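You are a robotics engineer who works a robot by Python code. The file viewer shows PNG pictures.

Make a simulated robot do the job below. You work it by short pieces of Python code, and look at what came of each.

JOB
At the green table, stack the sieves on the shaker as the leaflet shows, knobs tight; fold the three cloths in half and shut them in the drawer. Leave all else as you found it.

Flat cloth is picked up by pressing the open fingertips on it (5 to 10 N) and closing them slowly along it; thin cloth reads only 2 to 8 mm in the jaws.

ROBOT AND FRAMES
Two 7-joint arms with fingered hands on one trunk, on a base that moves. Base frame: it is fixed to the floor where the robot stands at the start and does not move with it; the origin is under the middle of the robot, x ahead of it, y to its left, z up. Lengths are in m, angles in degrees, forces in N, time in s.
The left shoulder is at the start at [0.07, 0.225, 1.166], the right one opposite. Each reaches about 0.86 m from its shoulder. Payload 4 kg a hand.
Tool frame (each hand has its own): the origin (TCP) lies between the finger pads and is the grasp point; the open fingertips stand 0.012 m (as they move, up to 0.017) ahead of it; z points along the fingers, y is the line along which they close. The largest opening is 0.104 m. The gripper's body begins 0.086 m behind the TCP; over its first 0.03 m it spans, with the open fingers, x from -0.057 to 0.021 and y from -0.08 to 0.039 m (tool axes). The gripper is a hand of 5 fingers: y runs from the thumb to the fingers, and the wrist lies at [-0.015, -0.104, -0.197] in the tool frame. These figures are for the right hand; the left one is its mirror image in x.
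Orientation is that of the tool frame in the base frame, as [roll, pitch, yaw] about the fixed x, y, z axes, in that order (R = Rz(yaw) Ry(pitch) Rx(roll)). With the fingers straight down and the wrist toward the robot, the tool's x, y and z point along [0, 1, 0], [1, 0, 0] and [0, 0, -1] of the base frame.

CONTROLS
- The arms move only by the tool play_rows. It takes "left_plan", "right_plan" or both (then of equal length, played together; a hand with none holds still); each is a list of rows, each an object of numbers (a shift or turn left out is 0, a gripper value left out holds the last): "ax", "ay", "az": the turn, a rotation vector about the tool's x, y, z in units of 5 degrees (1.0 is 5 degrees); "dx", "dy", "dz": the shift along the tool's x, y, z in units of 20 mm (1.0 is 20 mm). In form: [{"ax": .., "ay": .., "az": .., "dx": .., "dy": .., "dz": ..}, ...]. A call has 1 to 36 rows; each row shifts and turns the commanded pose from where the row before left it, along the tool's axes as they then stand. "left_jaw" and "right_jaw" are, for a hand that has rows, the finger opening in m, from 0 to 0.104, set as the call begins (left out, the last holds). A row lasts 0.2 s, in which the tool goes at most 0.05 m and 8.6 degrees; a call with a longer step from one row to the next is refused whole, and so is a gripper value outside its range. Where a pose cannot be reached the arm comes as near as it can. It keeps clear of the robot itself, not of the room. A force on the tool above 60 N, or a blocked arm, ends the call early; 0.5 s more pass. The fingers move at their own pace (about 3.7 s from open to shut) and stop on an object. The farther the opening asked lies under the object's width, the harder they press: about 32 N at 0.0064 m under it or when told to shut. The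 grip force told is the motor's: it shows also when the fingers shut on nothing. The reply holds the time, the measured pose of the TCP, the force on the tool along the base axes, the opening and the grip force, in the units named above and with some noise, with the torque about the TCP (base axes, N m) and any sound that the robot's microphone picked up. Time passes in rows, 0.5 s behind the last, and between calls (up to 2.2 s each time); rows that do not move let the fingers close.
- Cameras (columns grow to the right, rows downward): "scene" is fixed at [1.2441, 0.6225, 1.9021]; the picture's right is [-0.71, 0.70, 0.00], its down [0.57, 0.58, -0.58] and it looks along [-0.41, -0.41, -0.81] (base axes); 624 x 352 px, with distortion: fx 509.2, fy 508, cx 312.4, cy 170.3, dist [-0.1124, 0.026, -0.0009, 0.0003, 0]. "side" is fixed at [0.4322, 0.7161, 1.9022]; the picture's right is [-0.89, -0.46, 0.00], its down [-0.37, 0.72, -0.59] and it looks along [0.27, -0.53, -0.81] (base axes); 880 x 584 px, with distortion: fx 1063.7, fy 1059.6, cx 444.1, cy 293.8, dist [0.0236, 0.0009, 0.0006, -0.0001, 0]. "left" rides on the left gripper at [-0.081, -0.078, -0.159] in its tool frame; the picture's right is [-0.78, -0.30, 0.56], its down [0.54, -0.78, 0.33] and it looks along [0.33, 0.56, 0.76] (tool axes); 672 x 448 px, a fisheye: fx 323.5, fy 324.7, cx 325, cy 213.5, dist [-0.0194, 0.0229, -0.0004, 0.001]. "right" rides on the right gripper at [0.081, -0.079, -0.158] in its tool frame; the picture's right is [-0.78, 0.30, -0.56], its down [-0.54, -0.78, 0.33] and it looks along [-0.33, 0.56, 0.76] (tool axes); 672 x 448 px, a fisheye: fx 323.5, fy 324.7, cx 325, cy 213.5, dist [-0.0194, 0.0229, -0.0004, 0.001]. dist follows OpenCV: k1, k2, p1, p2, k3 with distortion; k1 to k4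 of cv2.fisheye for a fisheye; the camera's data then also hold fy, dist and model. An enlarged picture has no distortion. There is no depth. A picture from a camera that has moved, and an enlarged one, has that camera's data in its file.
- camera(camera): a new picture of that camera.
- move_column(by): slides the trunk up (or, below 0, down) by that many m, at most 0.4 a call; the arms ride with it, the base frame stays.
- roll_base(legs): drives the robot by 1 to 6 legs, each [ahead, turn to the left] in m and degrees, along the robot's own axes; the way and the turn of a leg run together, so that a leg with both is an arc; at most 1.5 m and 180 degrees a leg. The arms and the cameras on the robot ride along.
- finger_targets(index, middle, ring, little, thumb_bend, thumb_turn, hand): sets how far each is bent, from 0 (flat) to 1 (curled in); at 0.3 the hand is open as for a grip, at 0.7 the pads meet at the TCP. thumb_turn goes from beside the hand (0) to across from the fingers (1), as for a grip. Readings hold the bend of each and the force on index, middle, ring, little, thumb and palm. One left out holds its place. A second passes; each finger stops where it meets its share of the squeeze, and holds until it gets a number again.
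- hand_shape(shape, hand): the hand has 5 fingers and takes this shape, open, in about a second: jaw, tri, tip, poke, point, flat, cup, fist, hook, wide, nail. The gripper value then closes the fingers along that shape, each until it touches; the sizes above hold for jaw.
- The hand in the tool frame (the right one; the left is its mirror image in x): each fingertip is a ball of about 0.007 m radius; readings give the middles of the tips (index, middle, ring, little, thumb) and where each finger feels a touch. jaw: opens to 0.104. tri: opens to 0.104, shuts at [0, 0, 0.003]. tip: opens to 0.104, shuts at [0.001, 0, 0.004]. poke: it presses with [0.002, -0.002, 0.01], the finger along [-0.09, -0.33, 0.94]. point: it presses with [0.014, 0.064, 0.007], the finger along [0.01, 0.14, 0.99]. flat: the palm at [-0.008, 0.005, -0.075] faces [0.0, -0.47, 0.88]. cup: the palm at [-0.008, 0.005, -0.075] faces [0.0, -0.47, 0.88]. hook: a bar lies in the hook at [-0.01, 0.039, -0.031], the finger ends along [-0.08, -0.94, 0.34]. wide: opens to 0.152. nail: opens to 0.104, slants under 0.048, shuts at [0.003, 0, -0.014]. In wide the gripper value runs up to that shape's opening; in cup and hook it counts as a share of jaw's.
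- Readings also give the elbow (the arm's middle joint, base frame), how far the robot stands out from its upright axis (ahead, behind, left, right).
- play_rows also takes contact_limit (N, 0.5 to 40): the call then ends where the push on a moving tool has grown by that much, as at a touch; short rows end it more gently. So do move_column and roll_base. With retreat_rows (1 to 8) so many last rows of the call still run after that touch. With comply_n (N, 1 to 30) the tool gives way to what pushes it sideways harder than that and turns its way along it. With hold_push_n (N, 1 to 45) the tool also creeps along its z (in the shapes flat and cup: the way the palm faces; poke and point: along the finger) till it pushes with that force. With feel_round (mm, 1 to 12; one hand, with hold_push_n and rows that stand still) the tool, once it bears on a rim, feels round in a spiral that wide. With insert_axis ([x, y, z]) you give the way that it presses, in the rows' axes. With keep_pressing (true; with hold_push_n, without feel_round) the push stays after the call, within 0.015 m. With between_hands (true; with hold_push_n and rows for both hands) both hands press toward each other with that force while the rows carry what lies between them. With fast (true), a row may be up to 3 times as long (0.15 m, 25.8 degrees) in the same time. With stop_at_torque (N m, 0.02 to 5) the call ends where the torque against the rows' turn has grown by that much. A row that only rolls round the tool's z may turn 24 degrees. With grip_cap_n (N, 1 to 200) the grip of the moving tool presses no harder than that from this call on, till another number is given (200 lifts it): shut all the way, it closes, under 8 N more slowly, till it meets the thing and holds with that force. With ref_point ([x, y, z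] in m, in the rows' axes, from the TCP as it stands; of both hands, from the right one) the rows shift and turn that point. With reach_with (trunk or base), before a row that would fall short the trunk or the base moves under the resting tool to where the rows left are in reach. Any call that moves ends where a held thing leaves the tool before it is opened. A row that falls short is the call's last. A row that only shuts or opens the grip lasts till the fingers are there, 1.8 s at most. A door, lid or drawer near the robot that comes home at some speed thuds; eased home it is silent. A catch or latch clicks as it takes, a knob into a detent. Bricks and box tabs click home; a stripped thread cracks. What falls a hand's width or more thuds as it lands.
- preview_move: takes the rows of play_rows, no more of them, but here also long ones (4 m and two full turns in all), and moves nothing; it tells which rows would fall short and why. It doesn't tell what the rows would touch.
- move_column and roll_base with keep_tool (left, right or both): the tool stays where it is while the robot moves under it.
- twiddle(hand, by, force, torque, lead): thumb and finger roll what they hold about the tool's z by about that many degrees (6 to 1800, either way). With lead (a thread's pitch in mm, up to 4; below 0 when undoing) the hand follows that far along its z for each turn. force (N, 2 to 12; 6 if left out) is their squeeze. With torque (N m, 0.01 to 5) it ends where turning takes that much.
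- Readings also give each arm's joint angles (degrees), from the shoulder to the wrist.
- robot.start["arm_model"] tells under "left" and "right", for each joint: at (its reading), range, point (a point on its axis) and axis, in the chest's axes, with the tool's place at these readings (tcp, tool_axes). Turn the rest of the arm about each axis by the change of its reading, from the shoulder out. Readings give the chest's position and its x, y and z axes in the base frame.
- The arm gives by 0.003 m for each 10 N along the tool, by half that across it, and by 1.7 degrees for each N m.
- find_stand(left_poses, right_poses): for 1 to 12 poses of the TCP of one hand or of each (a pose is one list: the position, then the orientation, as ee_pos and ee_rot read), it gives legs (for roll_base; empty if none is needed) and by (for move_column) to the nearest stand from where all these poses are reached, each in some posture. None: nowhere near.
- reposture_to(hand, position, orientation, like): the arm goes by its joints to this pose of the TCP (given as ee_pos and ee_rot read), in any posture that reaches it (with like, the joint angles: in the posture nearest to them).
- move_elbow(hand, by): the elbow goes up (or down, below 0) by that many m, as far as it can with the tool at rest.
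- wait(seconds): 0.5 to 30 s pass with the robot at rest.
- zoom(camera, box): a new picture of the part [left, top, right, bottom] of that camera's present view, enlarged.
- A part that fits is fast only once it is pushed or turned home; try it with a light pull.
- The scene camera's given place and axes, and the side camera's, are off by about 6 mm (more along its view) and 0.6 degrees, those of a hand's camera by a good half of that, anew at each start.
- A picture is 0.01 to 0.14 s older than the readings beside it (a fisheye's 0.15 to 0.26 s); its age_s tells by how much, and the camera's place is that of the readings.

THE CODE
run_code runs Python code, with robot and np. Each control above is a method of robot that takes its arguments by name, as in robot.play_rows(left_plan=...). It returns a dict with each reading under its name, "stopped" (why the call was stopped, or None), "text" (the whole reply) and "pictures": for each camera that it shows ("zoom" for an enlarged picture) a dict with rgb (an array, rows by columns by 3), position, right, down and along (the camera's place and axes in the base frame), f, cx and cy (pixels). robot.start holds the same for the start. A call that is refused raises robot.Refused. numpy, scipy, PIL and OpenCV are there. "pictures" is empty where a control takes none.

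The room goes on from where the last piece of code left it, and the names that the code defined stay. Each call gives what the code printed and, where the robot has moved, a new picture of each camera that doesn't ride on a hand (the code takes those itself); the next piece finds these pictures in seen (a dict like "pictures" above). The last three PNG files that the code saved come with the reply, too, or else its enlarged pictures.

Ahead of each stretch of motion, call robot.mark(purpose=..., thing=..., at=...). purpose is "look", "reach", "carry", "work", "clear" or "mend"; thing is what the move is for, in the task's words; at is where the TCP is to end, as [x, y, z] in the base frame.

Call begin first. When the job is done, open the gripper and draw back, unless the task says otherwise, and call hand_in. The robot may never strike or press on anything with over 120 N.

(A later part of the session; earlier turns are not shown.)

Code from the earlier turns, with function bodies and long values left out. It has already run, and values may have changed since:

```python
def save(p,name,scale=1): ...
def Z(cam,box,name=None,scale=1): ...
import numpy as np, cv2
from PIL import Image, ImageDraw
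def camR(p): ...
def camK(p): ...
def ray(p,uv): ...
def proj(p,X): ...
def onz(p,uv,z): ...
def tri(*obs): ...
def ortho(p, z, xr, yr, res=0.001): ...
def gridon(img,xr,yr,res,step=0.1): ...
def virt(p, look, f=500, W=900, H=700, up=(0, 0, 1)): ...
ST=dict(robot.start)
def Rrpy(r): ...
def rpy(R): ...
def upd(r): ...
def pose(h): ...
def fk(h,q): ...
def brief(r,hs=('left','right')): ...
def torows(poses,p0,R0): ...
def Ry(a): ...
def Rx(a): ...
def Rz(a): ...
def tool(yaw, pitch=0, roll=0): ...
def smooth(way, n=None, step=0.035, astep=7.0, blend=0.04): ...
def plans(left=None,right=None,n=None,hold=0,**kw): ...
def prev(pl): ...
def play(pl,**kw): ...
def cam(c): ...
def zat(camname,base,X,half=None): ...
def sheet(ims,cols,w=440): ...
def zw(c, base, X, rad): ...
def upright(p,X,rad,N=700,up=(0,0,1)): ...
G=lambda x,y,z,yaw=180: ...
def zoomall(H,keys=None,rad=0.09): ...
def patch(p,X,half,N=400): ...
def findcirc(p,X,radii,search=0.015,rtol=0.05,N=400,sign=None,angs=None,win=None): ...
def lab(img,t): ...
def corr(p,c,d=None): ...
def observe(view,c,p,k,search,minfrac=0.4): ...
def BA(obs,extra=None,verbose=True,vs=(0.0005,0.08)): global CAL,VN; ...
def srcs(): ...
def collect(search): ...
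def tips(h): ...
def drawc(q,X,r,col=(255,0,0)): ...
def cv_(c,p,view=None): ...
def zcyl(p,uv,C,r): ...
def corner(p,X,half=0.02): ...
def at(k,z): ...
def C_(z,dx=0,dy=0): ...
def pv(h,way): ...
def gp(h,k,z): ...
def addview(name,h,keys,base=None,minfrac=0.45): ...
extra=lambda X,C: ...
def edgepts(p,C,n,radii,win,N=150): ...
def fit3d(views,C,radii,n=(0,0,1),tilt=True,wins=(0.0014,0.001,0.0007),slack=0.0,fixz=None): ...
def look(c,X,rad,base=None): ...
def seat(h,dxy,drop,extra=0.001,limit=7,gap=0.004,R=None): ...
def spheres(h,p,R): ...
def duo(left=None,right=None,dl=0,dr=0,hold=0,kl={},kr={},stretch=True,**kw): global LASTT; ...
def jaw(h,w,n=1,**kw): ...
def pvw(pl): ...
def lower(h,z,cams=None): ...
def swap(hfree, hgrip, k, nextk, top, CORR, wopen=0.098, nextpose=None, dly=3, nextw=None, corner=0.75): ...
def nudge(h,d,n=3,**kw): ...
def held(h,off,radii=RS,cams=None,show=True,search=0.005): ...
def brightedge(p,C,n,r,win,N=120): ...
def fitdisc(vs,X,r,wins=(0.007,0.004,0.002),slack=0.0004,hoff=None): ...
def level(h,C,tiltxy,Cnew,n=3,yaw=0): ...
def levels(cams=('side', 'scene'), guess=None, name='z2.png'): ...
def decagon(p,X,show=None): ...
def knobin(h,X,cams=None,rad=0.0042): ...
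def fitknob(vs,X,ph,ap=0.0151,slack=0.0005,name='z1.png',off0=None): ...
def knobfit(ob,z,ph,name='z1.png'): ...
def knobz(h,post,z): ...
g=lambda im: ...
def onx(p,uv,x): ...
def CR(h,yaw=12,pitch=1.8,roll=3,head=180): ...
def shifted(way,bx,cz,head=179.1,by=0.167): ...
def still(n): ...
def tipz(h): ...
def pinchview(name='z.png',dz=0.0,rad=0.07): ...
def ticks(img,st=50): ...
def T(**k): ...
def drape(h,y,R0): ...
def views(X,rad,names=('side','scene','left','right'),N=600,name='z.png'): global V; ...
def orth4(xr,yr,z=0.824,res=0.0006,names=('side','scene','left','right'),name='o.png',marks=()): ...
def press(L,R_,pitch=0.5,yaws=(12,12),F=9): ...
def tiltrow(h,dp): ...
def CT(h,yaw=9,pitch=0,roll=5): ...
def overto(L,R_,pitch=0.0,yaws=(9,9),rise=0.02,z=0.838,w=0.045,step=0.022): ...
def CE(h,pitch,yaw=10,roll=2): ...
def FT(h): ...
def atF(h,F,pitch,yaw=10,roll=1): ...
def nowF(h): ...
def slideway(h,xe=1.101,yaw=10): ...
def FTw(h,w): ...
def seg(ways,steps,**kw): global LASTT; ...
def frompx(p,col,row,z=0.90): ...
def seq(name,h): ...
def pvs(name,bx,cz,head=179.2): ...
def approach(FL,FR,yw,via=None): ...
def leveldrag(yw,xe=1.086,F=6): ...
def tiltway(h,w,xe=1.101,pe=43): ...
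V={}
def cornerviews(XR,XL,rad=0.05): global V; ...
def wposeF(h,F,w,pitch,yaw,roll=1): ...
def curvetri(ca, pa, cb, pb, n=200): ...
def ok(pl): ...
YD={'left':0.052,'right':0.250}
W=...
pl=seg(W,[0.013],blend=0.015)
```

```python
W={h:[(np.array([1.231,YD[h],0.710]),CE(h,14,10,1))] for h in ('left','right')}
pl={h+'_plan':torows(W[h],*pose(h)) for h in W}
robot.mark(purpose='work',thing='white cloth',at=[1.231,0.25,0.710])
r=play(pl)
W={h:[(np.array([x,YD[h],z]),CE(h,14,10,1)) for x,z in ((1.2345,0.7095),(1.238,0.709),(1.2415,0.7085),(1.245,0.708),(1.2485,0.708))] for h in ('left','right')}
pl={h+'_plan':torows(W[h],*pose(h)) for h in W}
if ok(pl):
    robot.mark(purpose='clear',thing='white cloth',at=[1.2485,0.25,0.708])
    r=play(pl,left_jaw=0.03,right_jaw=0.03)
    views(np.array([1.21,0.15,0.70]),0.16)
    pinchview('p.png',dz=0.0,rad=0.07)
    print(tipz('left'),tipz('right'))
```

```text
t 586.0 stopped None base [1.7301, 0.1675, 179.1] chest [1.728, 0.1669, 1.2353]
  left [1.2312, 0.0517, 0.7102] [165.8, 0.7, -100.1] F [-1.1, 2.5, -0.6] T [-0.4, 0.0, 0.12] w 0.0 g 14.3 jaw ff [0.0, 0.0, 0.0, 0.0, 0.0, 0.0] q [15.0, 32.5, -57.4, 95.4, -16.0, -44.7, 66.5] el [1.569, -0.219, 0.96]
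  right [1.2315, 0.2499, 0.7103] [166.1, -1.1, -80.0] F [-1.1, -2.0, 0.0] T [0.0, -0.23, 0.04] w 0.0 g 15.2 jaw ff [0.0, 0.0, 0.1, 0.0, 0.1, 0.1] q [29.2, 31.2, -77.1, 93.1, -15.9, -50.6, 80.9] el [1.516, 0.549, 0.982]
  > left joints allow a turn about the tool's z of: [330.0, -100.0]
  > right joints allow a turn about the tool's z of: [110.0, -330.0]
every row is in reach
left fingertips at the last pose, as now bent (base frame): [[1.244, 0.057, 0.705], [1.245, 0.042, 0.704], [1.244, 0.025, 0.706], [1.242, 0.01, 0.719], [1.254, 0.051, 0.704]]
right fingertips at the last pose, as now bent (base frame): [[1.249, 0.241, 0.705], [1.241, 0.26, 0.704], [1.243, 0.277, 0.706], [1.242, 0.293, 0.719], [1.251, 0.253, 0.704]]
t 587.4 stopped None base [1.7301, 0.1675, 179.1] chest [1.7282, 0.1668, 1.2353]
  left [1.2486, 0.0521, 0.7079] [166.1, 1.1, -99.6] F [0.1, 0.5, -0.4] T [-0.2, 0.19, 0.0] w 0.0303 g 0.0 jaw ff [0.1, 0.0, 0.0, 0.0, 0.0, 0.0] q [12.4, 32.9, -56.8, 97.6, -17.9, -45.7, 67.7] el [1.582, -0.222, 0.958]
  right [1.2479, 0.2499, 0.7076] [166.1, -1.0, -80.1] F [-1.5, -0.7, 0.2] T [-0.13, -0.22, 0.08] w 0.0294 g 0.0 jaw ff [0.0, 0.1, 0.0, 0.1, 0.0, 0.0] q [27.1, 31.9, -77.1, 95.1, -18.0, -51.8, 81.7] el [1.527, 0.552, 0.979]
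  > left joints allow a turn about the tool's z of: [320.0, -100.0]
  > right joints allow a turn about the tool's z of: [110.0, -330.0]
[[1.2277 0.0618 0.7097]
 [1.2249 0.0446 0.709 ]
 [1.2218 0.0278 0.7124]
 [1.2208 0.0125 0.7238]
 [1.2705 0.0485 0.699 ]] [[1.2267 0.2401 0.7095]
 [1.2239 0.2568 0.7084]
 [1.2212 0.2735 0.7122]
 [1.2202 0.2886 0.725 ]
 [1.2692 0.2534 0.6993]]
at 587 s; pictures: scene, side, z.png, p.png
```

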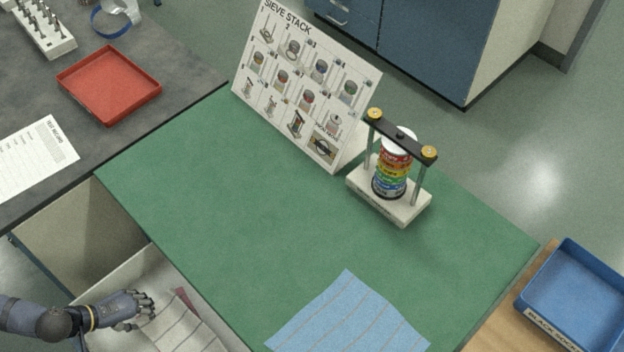

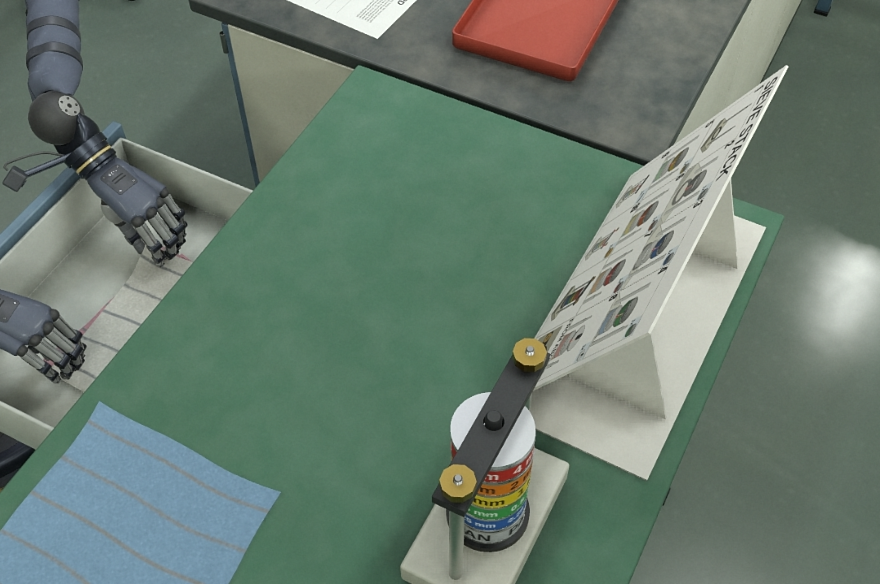

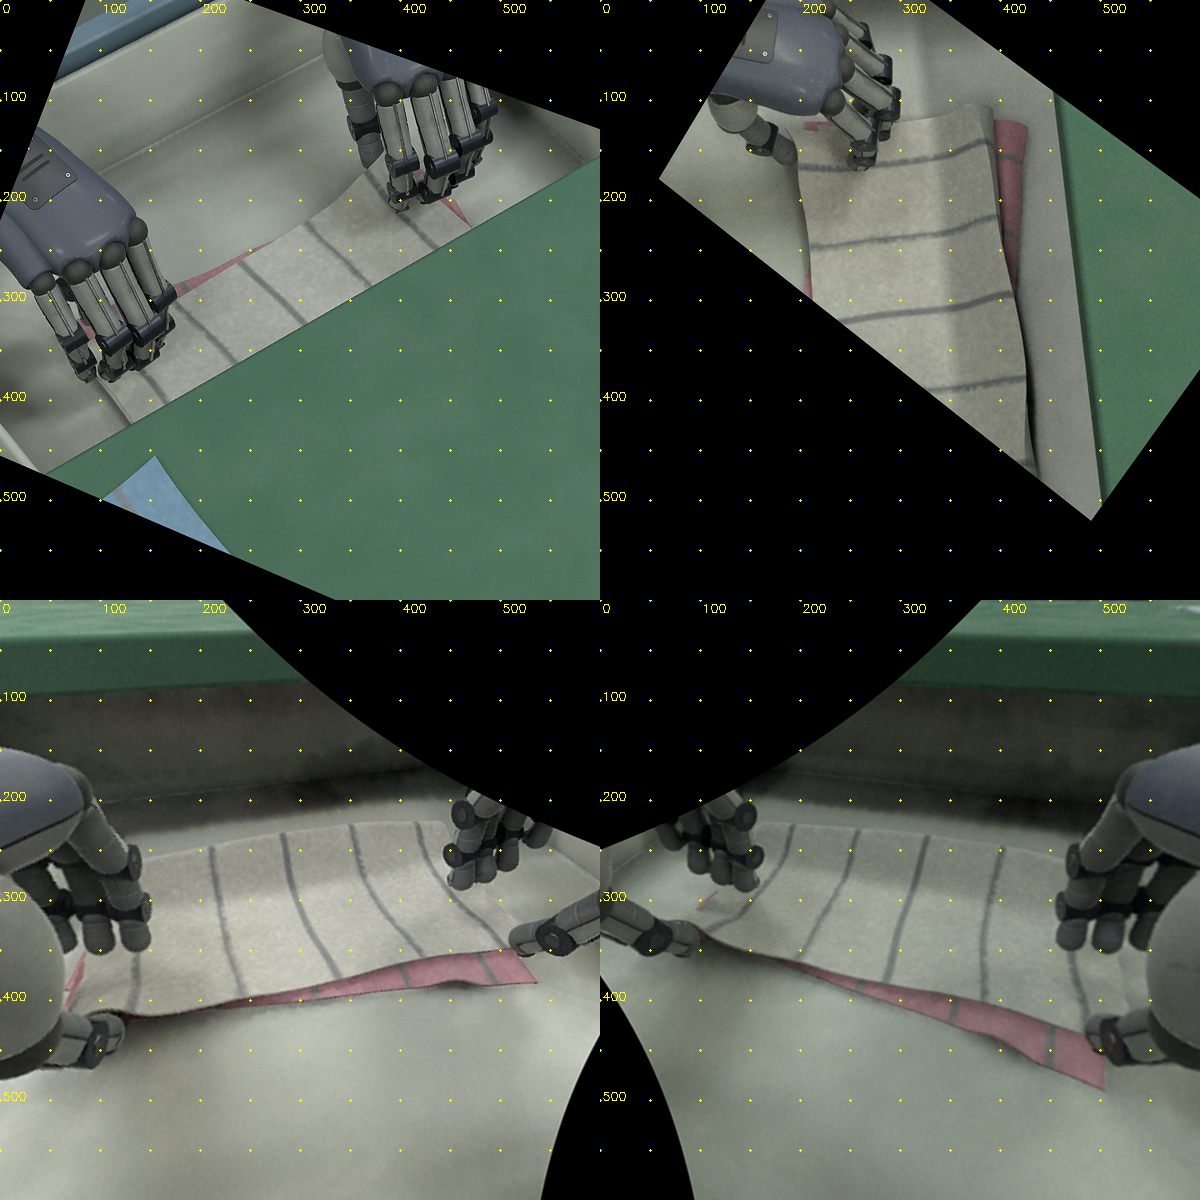

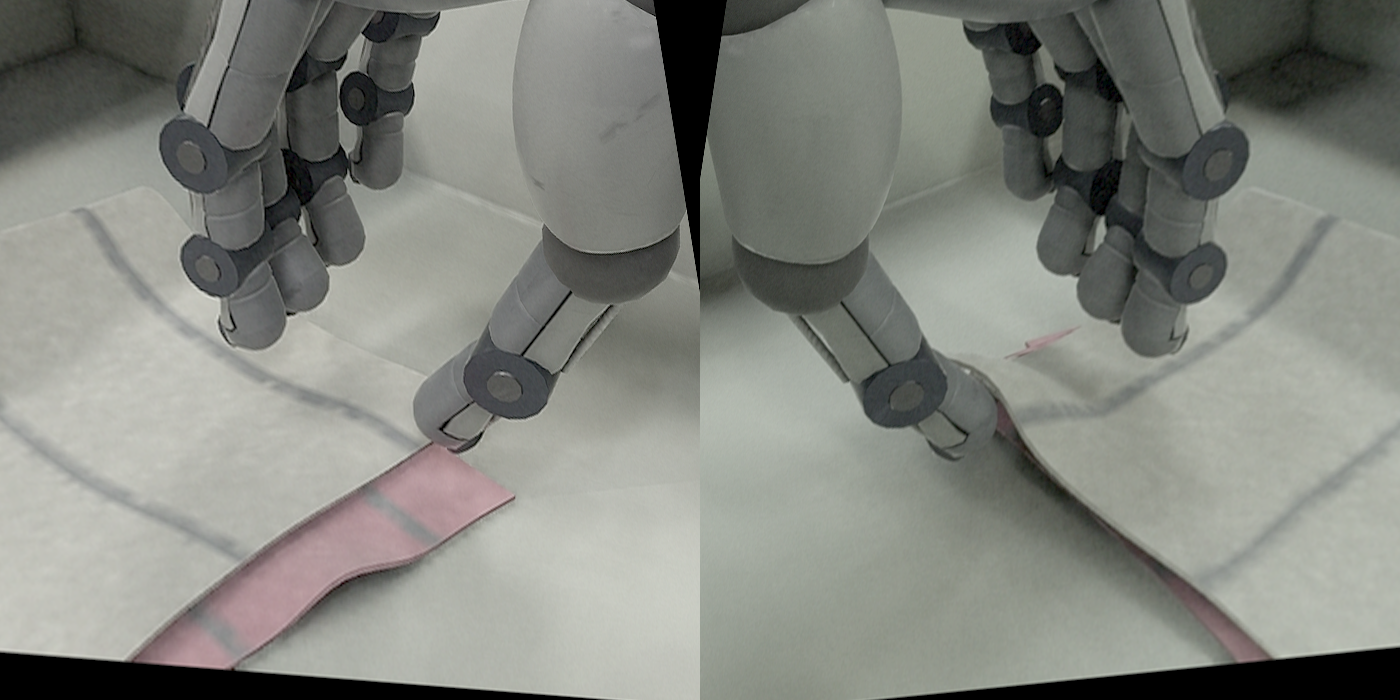

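```python
W={h:[[((1.260,YD[h],0.713),CE(h,12,10,1)),((1.262,YD[h],0.74),CE(h,12,10,1))],[((1.235,YD[h]+0.01,0.83),CE(h,18,10,1)),((1.20,YD[h]+0.05,0.885),CE(h,22,10,1))]] for h in ('left','right')}
pl=seg(W,[0.012,0.03],blend=0.02)
if ok(pl):
    robot.mark(purpose='clear',thing='white cloth',at=[1.20,0.30,0.885])
    r=play(pl,left_jaw=0.04,right_jaw=0.04)
    orth4((1.08,1.36),(-0.04,0.34),z=0.692,res=0.0006)
```

```text
rows 12 gap 0.025
every row is in reach
left fingertips at the last pose, as now bent (base frame): [[1.179, 0.113, 0.889], [1.176, 0.096, 0.889], [1.174, 0.079, 0.891], [1.174, 0.064, 0.904], [1.22, 0.1, 0.873]]
right fingertips at the last pose, as now bent (base frame): [[1.18, 0.291, 0.89], [1.177, 0.307, 0.89], [1.174, 0.323, 0.893], [1.174, 0.34, 0.905], [1.22, 0.304, 0.874]]
t 590.4 stopped None base [1.7302, 0.1675, 179.1] chest [1.7281, 0.1667, 1.2356]
  left [1.1993, 0.1028, 0.8842] [158.1, 1.0, -100.0] F [-0.1, -1.0, -0.5] T [-0.08, 0.09, -0.14] w 0.0389 g 0.1 jaw ff [0.0, 0.0, 0.0, 0.0, 0.0, 0.1] q [25.4, 30.5, -55.4, 115.6, -8.4, -65.9, 58.2] el [1.518, -0.209, 0.976]
  right [1.1998, 0.3003, 0.8855] [157.8, -0.9, -79.9] F [1.0, -0.4, -1.2] T [-0.11, 0.24, -0.02] w 0.0379 g 0.0 jaw ff [0.1, 0.0, 0.0, 0.1, 0.0, 0.1] q [38.4, 46.7, -70.2, 118.2, -3.8, -59.0, 73.0] el [1.509, 0.622, 1.052]
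  > left joints allow a turn about the tool's z of: [280.0, -80.0]
  > right joints allow a turn about the tool's z of: [100.0, -70.0]
at 590 s; pictures: scene, side, o.png
```

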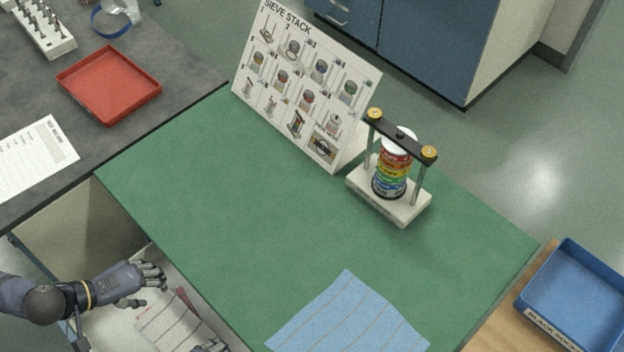

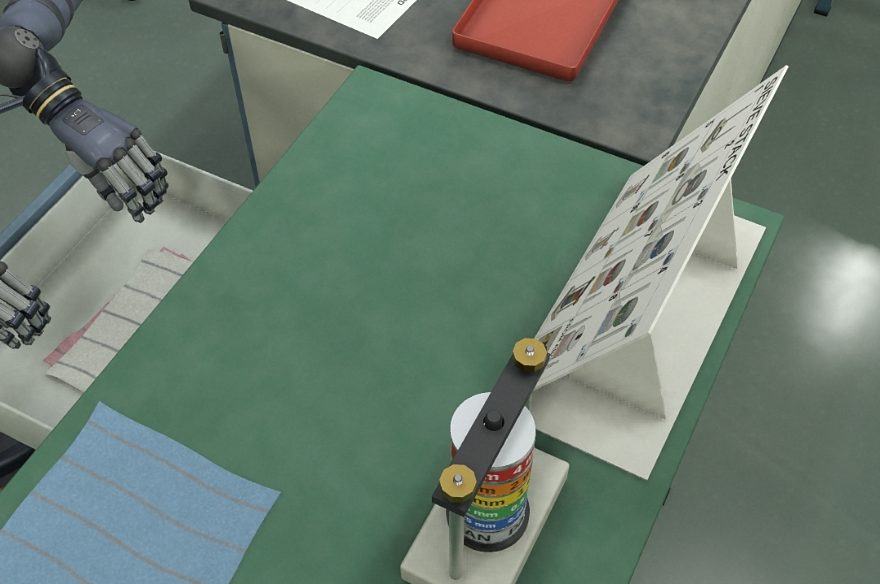

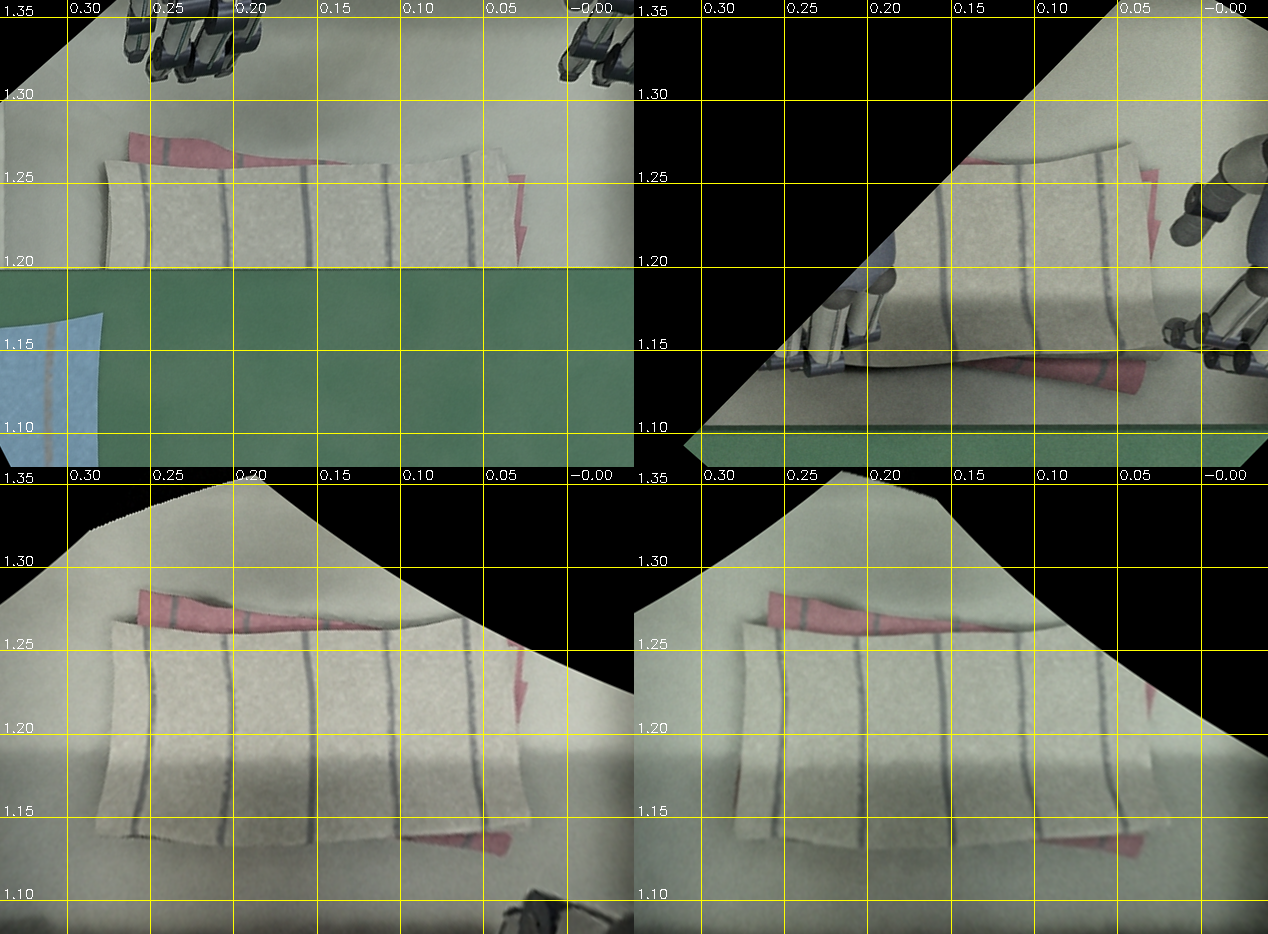

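```python
orth4((0.8,1.2),(0.26,0.68),z=0.8225,res=0.00065)
```

```text
at 590 s; pictures: o.png
```

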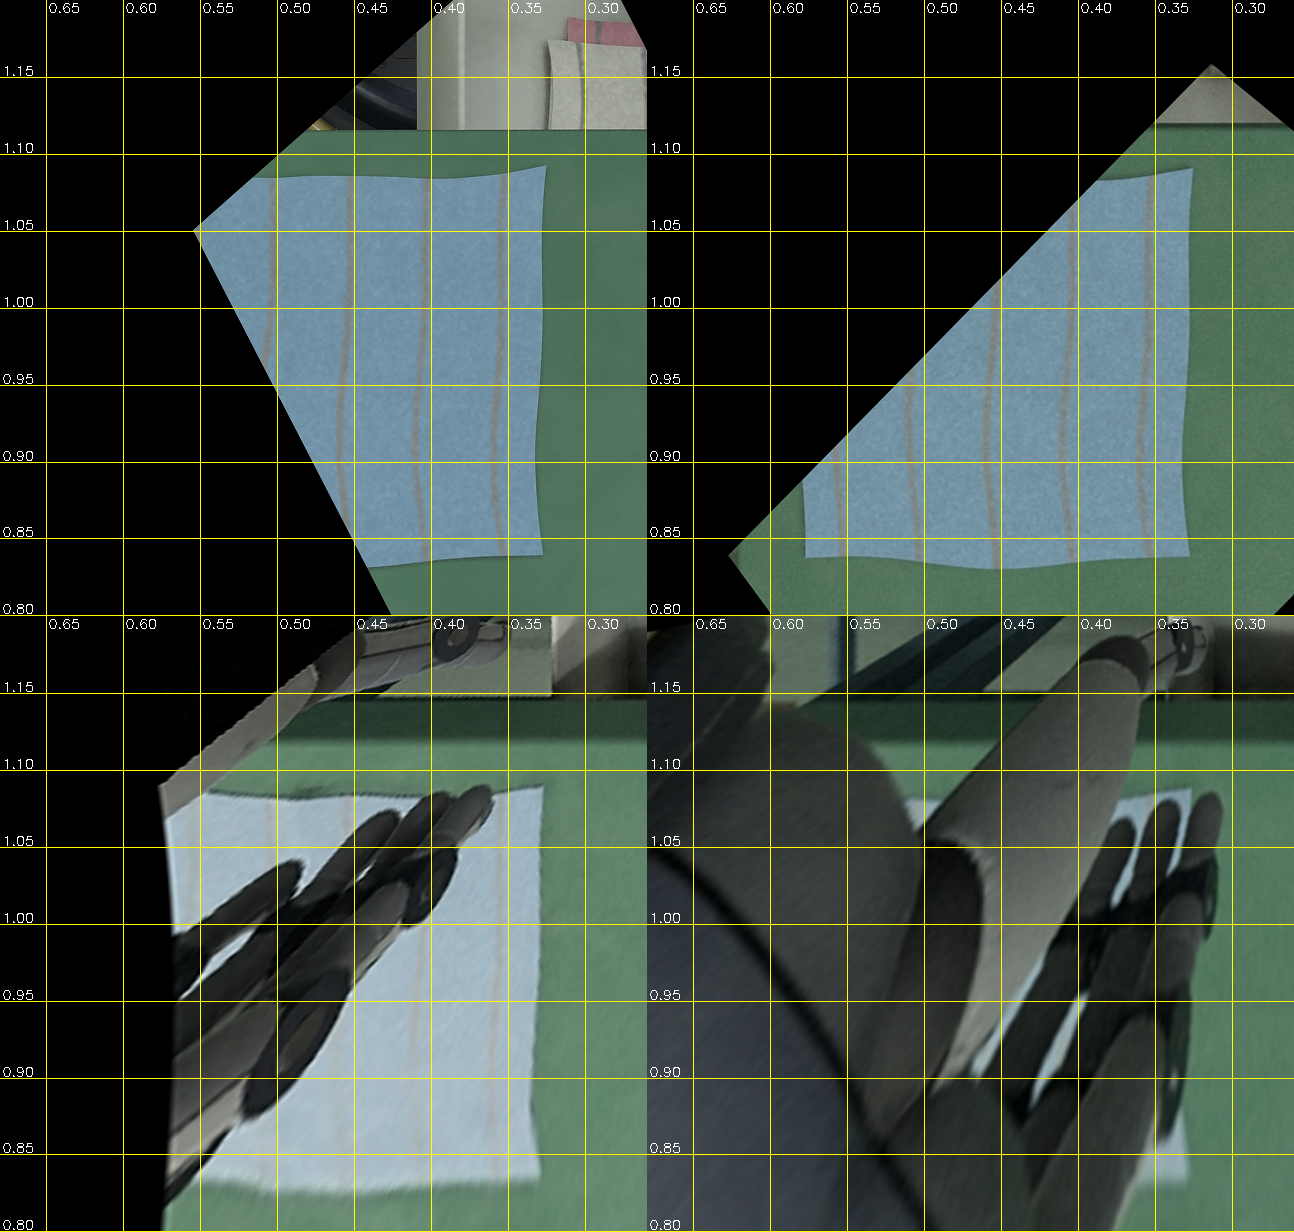

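```python
def blueseq(h,yaws):
    i=0 if h=='left' else 1; y=(0.352,0.549)[i]; w=yaws[i]; dy=(0.052,0.25)[i]
    return [wposeF(h,(1.10,y-0.04,0.90),0.075,25,w),wposeF(h,(1.05,y,0.86),0.075,25,w),wposeF(h,(1.05,y,0.821),0.075,25,w),wposeF(h,(1.10,y,0.821),0.075,25,w),
            ((1.118,y,0.82),CE(h,41,w,1)),((1.11,y,0.845),CE(h,41,w,1)),((1.104,y,0.839),CE(h,33,w,1)),((1.14,y,0.90),CE(h,32,w,1)),((1.17,y,1.04),CE(h,25,w,1)),((1.19,y-0.03,1.055),CE(h,24,w,1)),
            ((1.215,dy+0.05,1.055),CE(h,20,10,1)),((1.235,dy,1.02),CE(h,17,10,1)),((1.255,dy,0.955),CE(h,12,10,1)),((1.153,dy,0.82),CE(h,28,10,1)),((1.226,dy,0.714),CE(h,14,10,1))]
for head,yaws in ((179.1,(10,10)),(179.1,(16,4)),(175,(14,6)),(171,(14,6))):
    Wb={h:shifted(blueseq(h,yaws),1.7302,1.2356,head=head,by=0.1675) for h in ('left','right')}
    pl={h+'_plan':torows(Wb[h],*pose(h)) for h in Wb}
    print(head,yaws,robot.preview_move(**pl)['text'].split('fingertips')[0][:700],'\n')
```

```text
179.1 (10, 10) every row is in reach
left  

179.1 (16, 4) every row is in reach
left  

175 (14, 6) every row is in reach
left  

171 (14, 6) every row is in reach
left
at 590 s; pictures: scene, side
```

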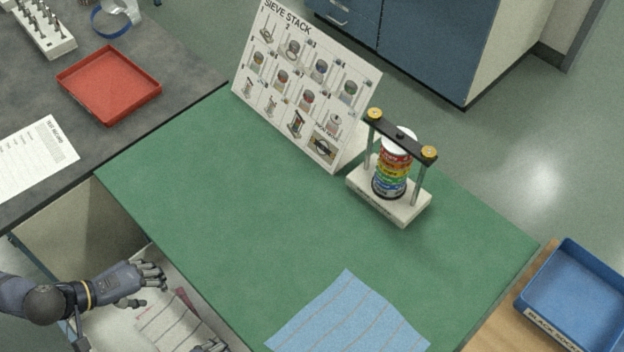

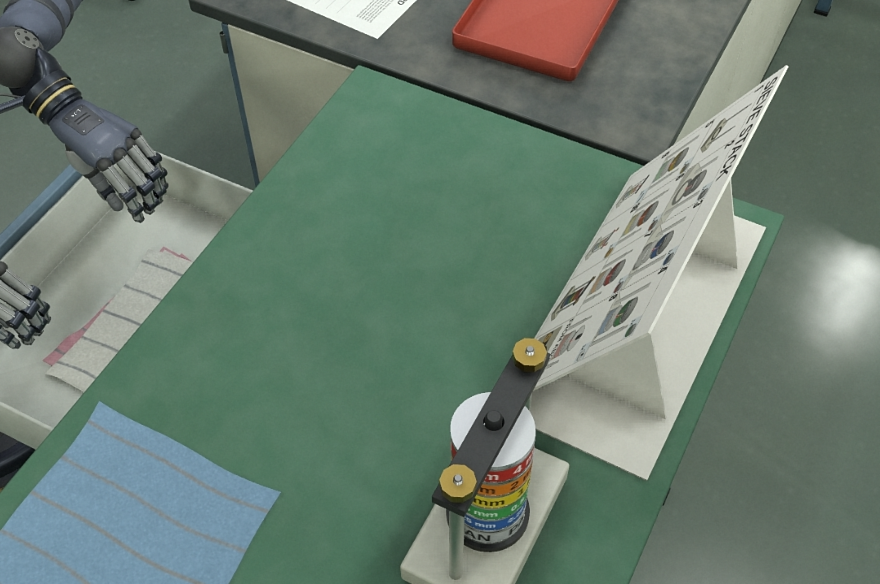

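```python
a=cam('left'); b=cam('right')
Image.fromarray(np.vstack([np.hstack([g(a['rgb']),g(b['rgb'])])])).resize((2016,672)).save('z.png')
# older pictures of that side
for nm in ('H0','H1','H2','H3'):
    d=globals()[nm]; print(nm,[(k,np.round(v['position'],2).tolist(),np.round(v['along'],2).tolist()) for k,v in d.items()])
```

```text
H0 [('left', [0.29, 0.07, 0.97], [0.73, 0.34, -0.59]), ('right', [0.29, -0.07, 0.97], [0.74, -0.33, -0.59])]
H1 [('left', [0.29, 0.07, 1.24], [0.73, 0.34, -0.59]), ('right', [0.29, -0.07, 1.24], [0.73, -0.33, -0.59])]
H2 [('left', [-0.08, 0.29, 1.24], [-0.36, 0.72, -0.59]), ('right', [0.06, 0.3, 1.24], [0.31, 0.75, -0.59])]
H3 [('left', [0.78, 2.24, 1.24], [0.74, 0.31, -0.59]), ('right', [0.77, 2.1, 1.24], [0.72, -0.36, -0.59])]
at 590 s; pictures: none, as the robot has not moved
```

View z.png

```text
The path z.png is not an absolute path, it should start with `/`. Maybe you meant /z.png?
```

```python
X=np.array([1.25,0.6,0.8])
ims=[upright(corr(cam(c),c),X,0.6,700)['rgb'] for c in ('left','right')]
Image.fromarray(np.vstack([g(np.hstack(ims)),cv2.resize(np.hstack([g(a['rgb']),g(b['rgb'])]),(1400,467))])).save('z2.png')
import os; print(os.getcwd())
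```

```text
/workdir/runs/start0
at 590 s; pictures: z2.png
```

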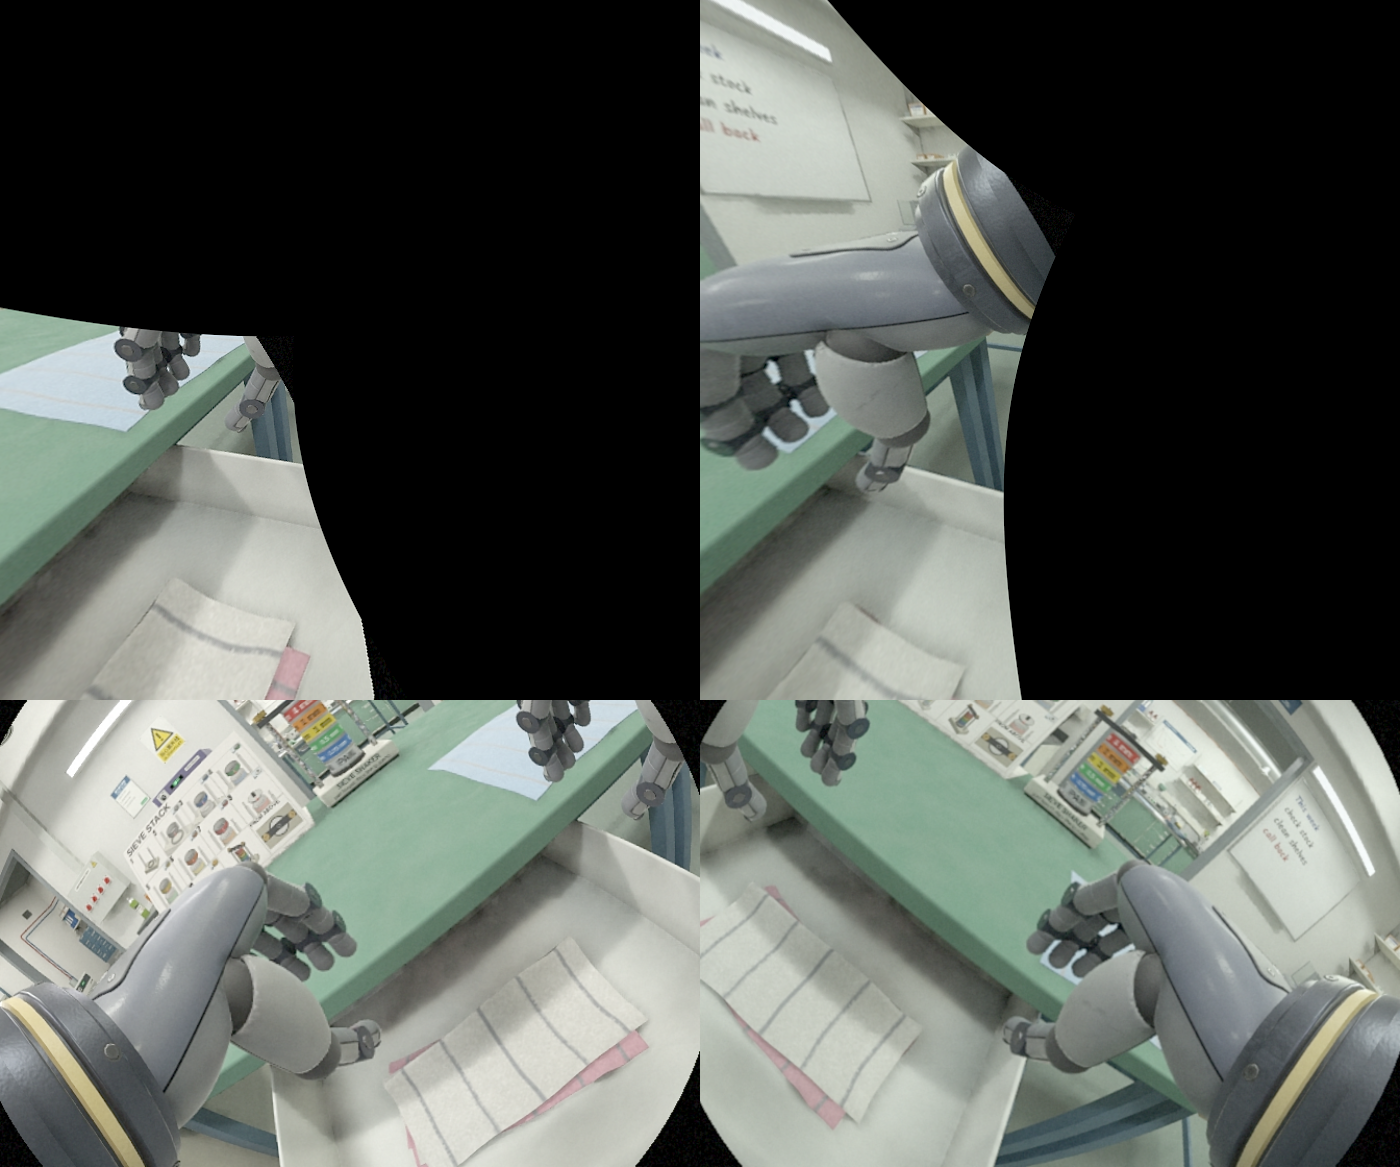

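```python
yw=(12,8); YB={'left':0.353,'right':0.549}
W={}
for h,w in zip(('left','right'),yw):
    y=YB[h]
    W[h]=[[wposeF(h,(1.115,y-0.07,0.895),0.075,24,w),wposeF(h,(1.054,y,0.872),0.075,25,w),wposeF(h,(1.051,y,0.845),0.075,25,w)],[wposeF(h,(1.051,y,0.8335),0.075,25,w)]]
pl=seg(W,[0.032,0.012],blend=0.03)
if ok(pl):
    robot.mark(purpose='reach',thing='blue cloth',at=[float(v) for v in W['right'][-1][-1][0]])
    r=play(pl,left_jaw=0.075,right_jaw=0.075)
    for h in ('left','right'): print(h,ST[h+'_contact_force'],tipz(h))
    pinchview('p.png',rad=0.08)
    orth4((0.8,1.2),(0.26,0.68),z=0.8225,res=0.00065,names=('left','right'),marks=[nowF('left')[:2],nowF('right')[:2]])
```

```text
rows 12 gap 0.033
every row is in reach
left fingertips at the last pose, as now bent (base frame): [[1.07, 0.358, 0.827], [1.066, 0.342, 0.827], [1.064, 0.325, 0.829], [1.064, 0.309, 0.842], [1.118, 0.342, 0.804]]
right fingertips at the last pose, as now bent (base frame): [[1.069, 0.543, 0.826], [1.067, 0.559, 0.826], [1.065, 0.575, 0.829], [1.067, 0.592, 0.841], [1.118, 0.555, 0.804]]
t 593.4 stopped None base [1.7301, 0.1675, 179.1] chest [1.7281, 0.1672, 1.2351]
  left [1.0945, 0.3473, 0.8189] [155.2, 1.0, -102.0] F [1.6, -0.7, 0.4] T [0.02, 0.05, -0.18] w 0.074 g 0.0 jaw ff [0.1, 0.0, 0.1, 0.0, 0.0, 0.0] q [51.5, -11.1, -83.9, 50.8, -12.5, -50.9, 85.5] el [1.405, 0.029, 1.037]
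  right [1.094, 0.552, 0.8177] [155.2, -1.3, -81.8] F [1.3, 0.1, 0.1] T [-0.21, 0.07, 0.15] w 0.0757 g 0.1 jaw ff [0.0, 0.0, 0.0, 0.1, 0.0, 0.1] q [38.8, 57.6, -65.5, 77.3, 1.4, -8.8, 72.6] el [1.537, 0.663, 1.091]
  > left joints allow a turn about the tool's z of: [70.0, -10.0]
  > right joints allow a turn about the tool's z of: [200.0, -110.0]
left [1.6, -0.7, 0.4] [[1.0554 0.3618 0.8341]
 [1.0504 0.3449 0.8337]
 [1.0477 0.3278 0.8365]
 [1.0523 0.3121 0.8481]
 [1.1337 0.3391 0.7975]]
right [1.3, 0.1, 0.1] [[1.0539 0.5405 0.8333]
 [1.0508 0.5579 0.8328]
 [1.0497 0.5721 0.8345]
 [1.0545 0.5892 0.8462]
 [1.133  0.5573 0.7965]]
at 593 s; pictures: scene, side, p.png, o.png
```

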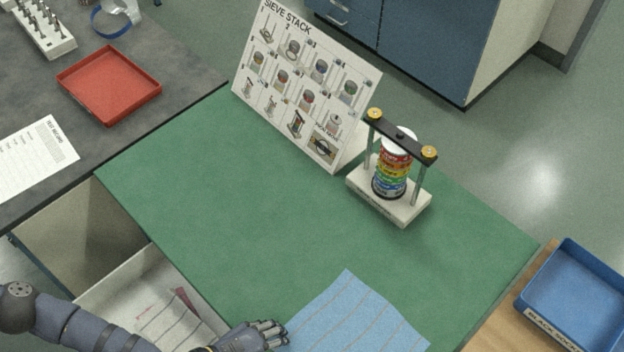

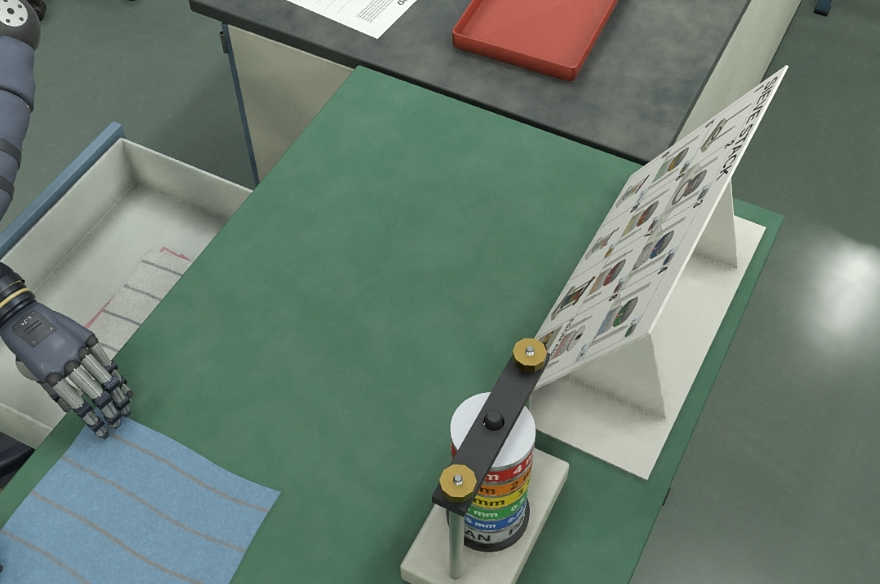

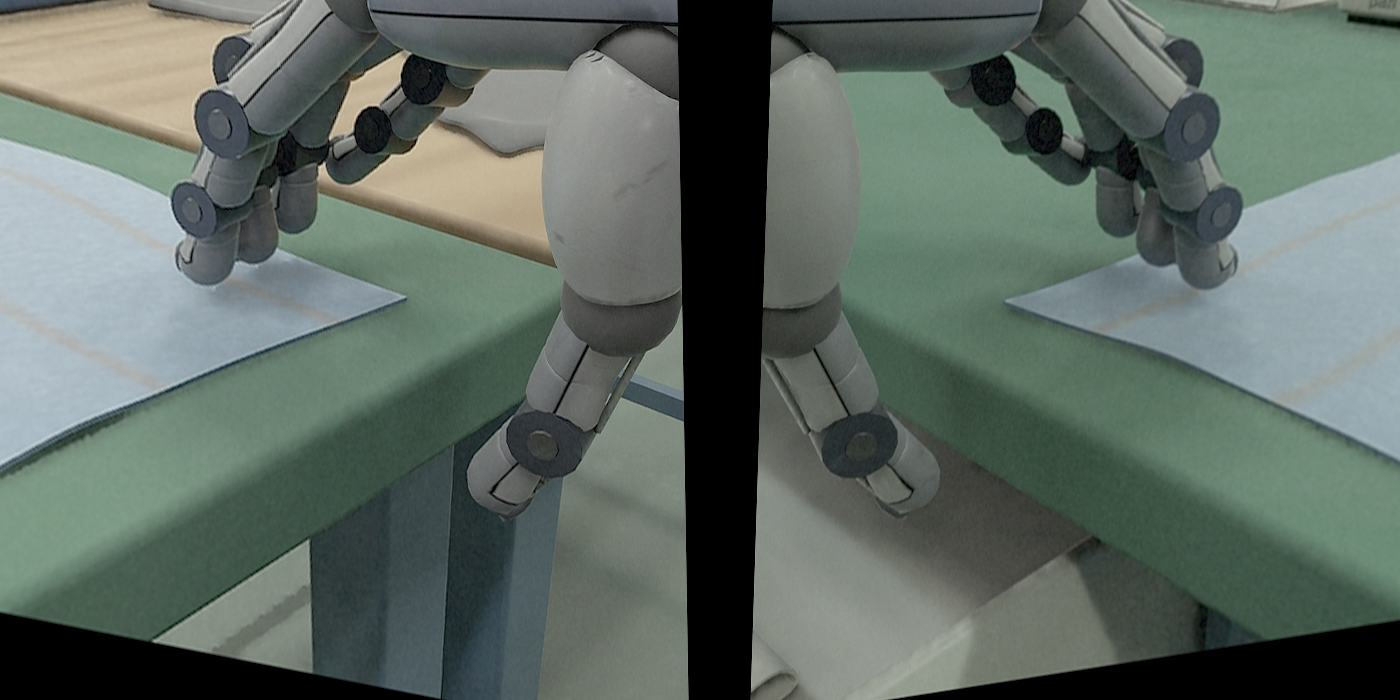

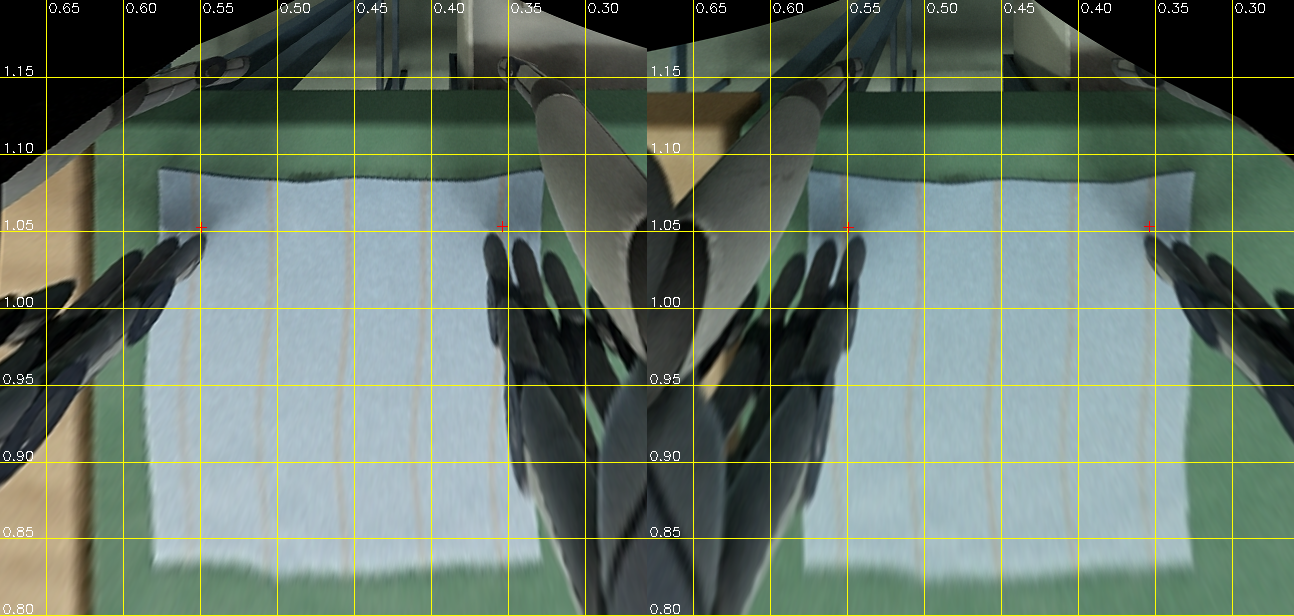

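```python
CMD={h:W[h][-1][-1] for h in W}
W={}
for h,dz in (('left',-0.0135),('right',-0.013)):
    p,R=CMD[h]
    W[h]=[(p+[0,0,dz*0.55],R),(p+[0,0,dz],R)]+[(p+[0.054*k/13,0,dz],R) for k in range(1,14)]
pl={h+'_plan':torows(W[h],*CMD[h]) for h in W}
if ok(pl):
    robot.mark(purpose='work',thing='blue cloth',at=[float(v) for v in W['right'][-1][0]])
    r=play(pl)
    CMD={h:W[h][-1] for h in W}
    for h in ('left','right'): print(h,CMD[h][0].round(4),ST[h+'_finger forces'],ST[h+'_contact_force'],tipz(h))
    cornerviews((1.128,0.55,0.818),(1.128,0.35,0.818),0.06)
    orth4((0.8,1.2),(0.26,0.68),z=0.8225,res=0.00065,marks=[nowF('left')[:2],nowF('right')[:2]])
```

```text
every row is in reach
left fingertips at the last pose, as now bent (base frame): [[1.109, 0.362, 0.82], [1.105, 0.345, 0.821], [1.102, 0.329, 0.823], [1.107, 0.313, 0.835], [1.187, 0.34, 0.784]]
right fingertips at the last pose, as now bent (base frame): [[1.108, 0.54, 0.82], [1.105, 0.557, 0.82], [1.103, 0.573, 0.823], [1.109, 0.589, 0.834], [1.187, 0.557, 0.784]]
t 596.9 stopped None base [1.7301, 0.1675, 179.1] chest [1.7288, 0.166, 1.2351]
  left [1.1446, 0.3471, 0.8122] [154.0, 1.0, -101.9] F [-8.5, 1.2, 10.0] T [-0.16, 0.31, 0.08] w 0.0751 g 0.1 jaw ff [0.1, 0.0, 0.0, 0.0, 0.0, 0.1] q [46.3, -7.6, -84.8, 62.4, -18.3, -59.0, 87.0] el [1.421, 0.009, 1.012]
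  right [1.144, 0.5503, 0.812] [154.2, -1.1, -81.8] F [-2.2, 0.1, 7.6] T [-0.25, 0.44, 0.06] w 0.076 g 0.1 jaw ff [0.0, 0.0, 0.0, 0.0, 0.0, 0.0] q [21.3, 60.6, -49.3, 86.9, -6.8, -10.7, 74.5] el [1.588, 0.673, 1.0769]
  > left joints allow a turn about the tool's z of: [80.0, -10.0]
  > right joints allow a turn about the tool's z of: [230.0, -290.0]
left [1.1471 0.3469 0.8052] [0.1, 0.0, 0.0, 0.0, 0.0, 0.1] [-8.5, 1.2, 10.0] [[1.1058 0.3614 0.8283]
 [1.1    0.3448 0.8285]
 [1.0982 0.3274 0.8307]
 [1.1033 0.312  0.8423]
 [1.1834 0.3391 0.79  ]]
right [1.1474 0.5522 0.8057] [0.0, 0.0, 0.0, 0.0, 0.0, 0.0] [-2.2, 0.1, 7.6] [[1.1046 0.5395 0.8278]
 [1.1004 0.555  0.828 ]
 [1.1    0.5704 0.8296]
 [1.1051 0.5875 0.8413]
 [1.1826 0.5556 0.7901]]
at 597 s; pictures: scene, side, z.png, o.png
```

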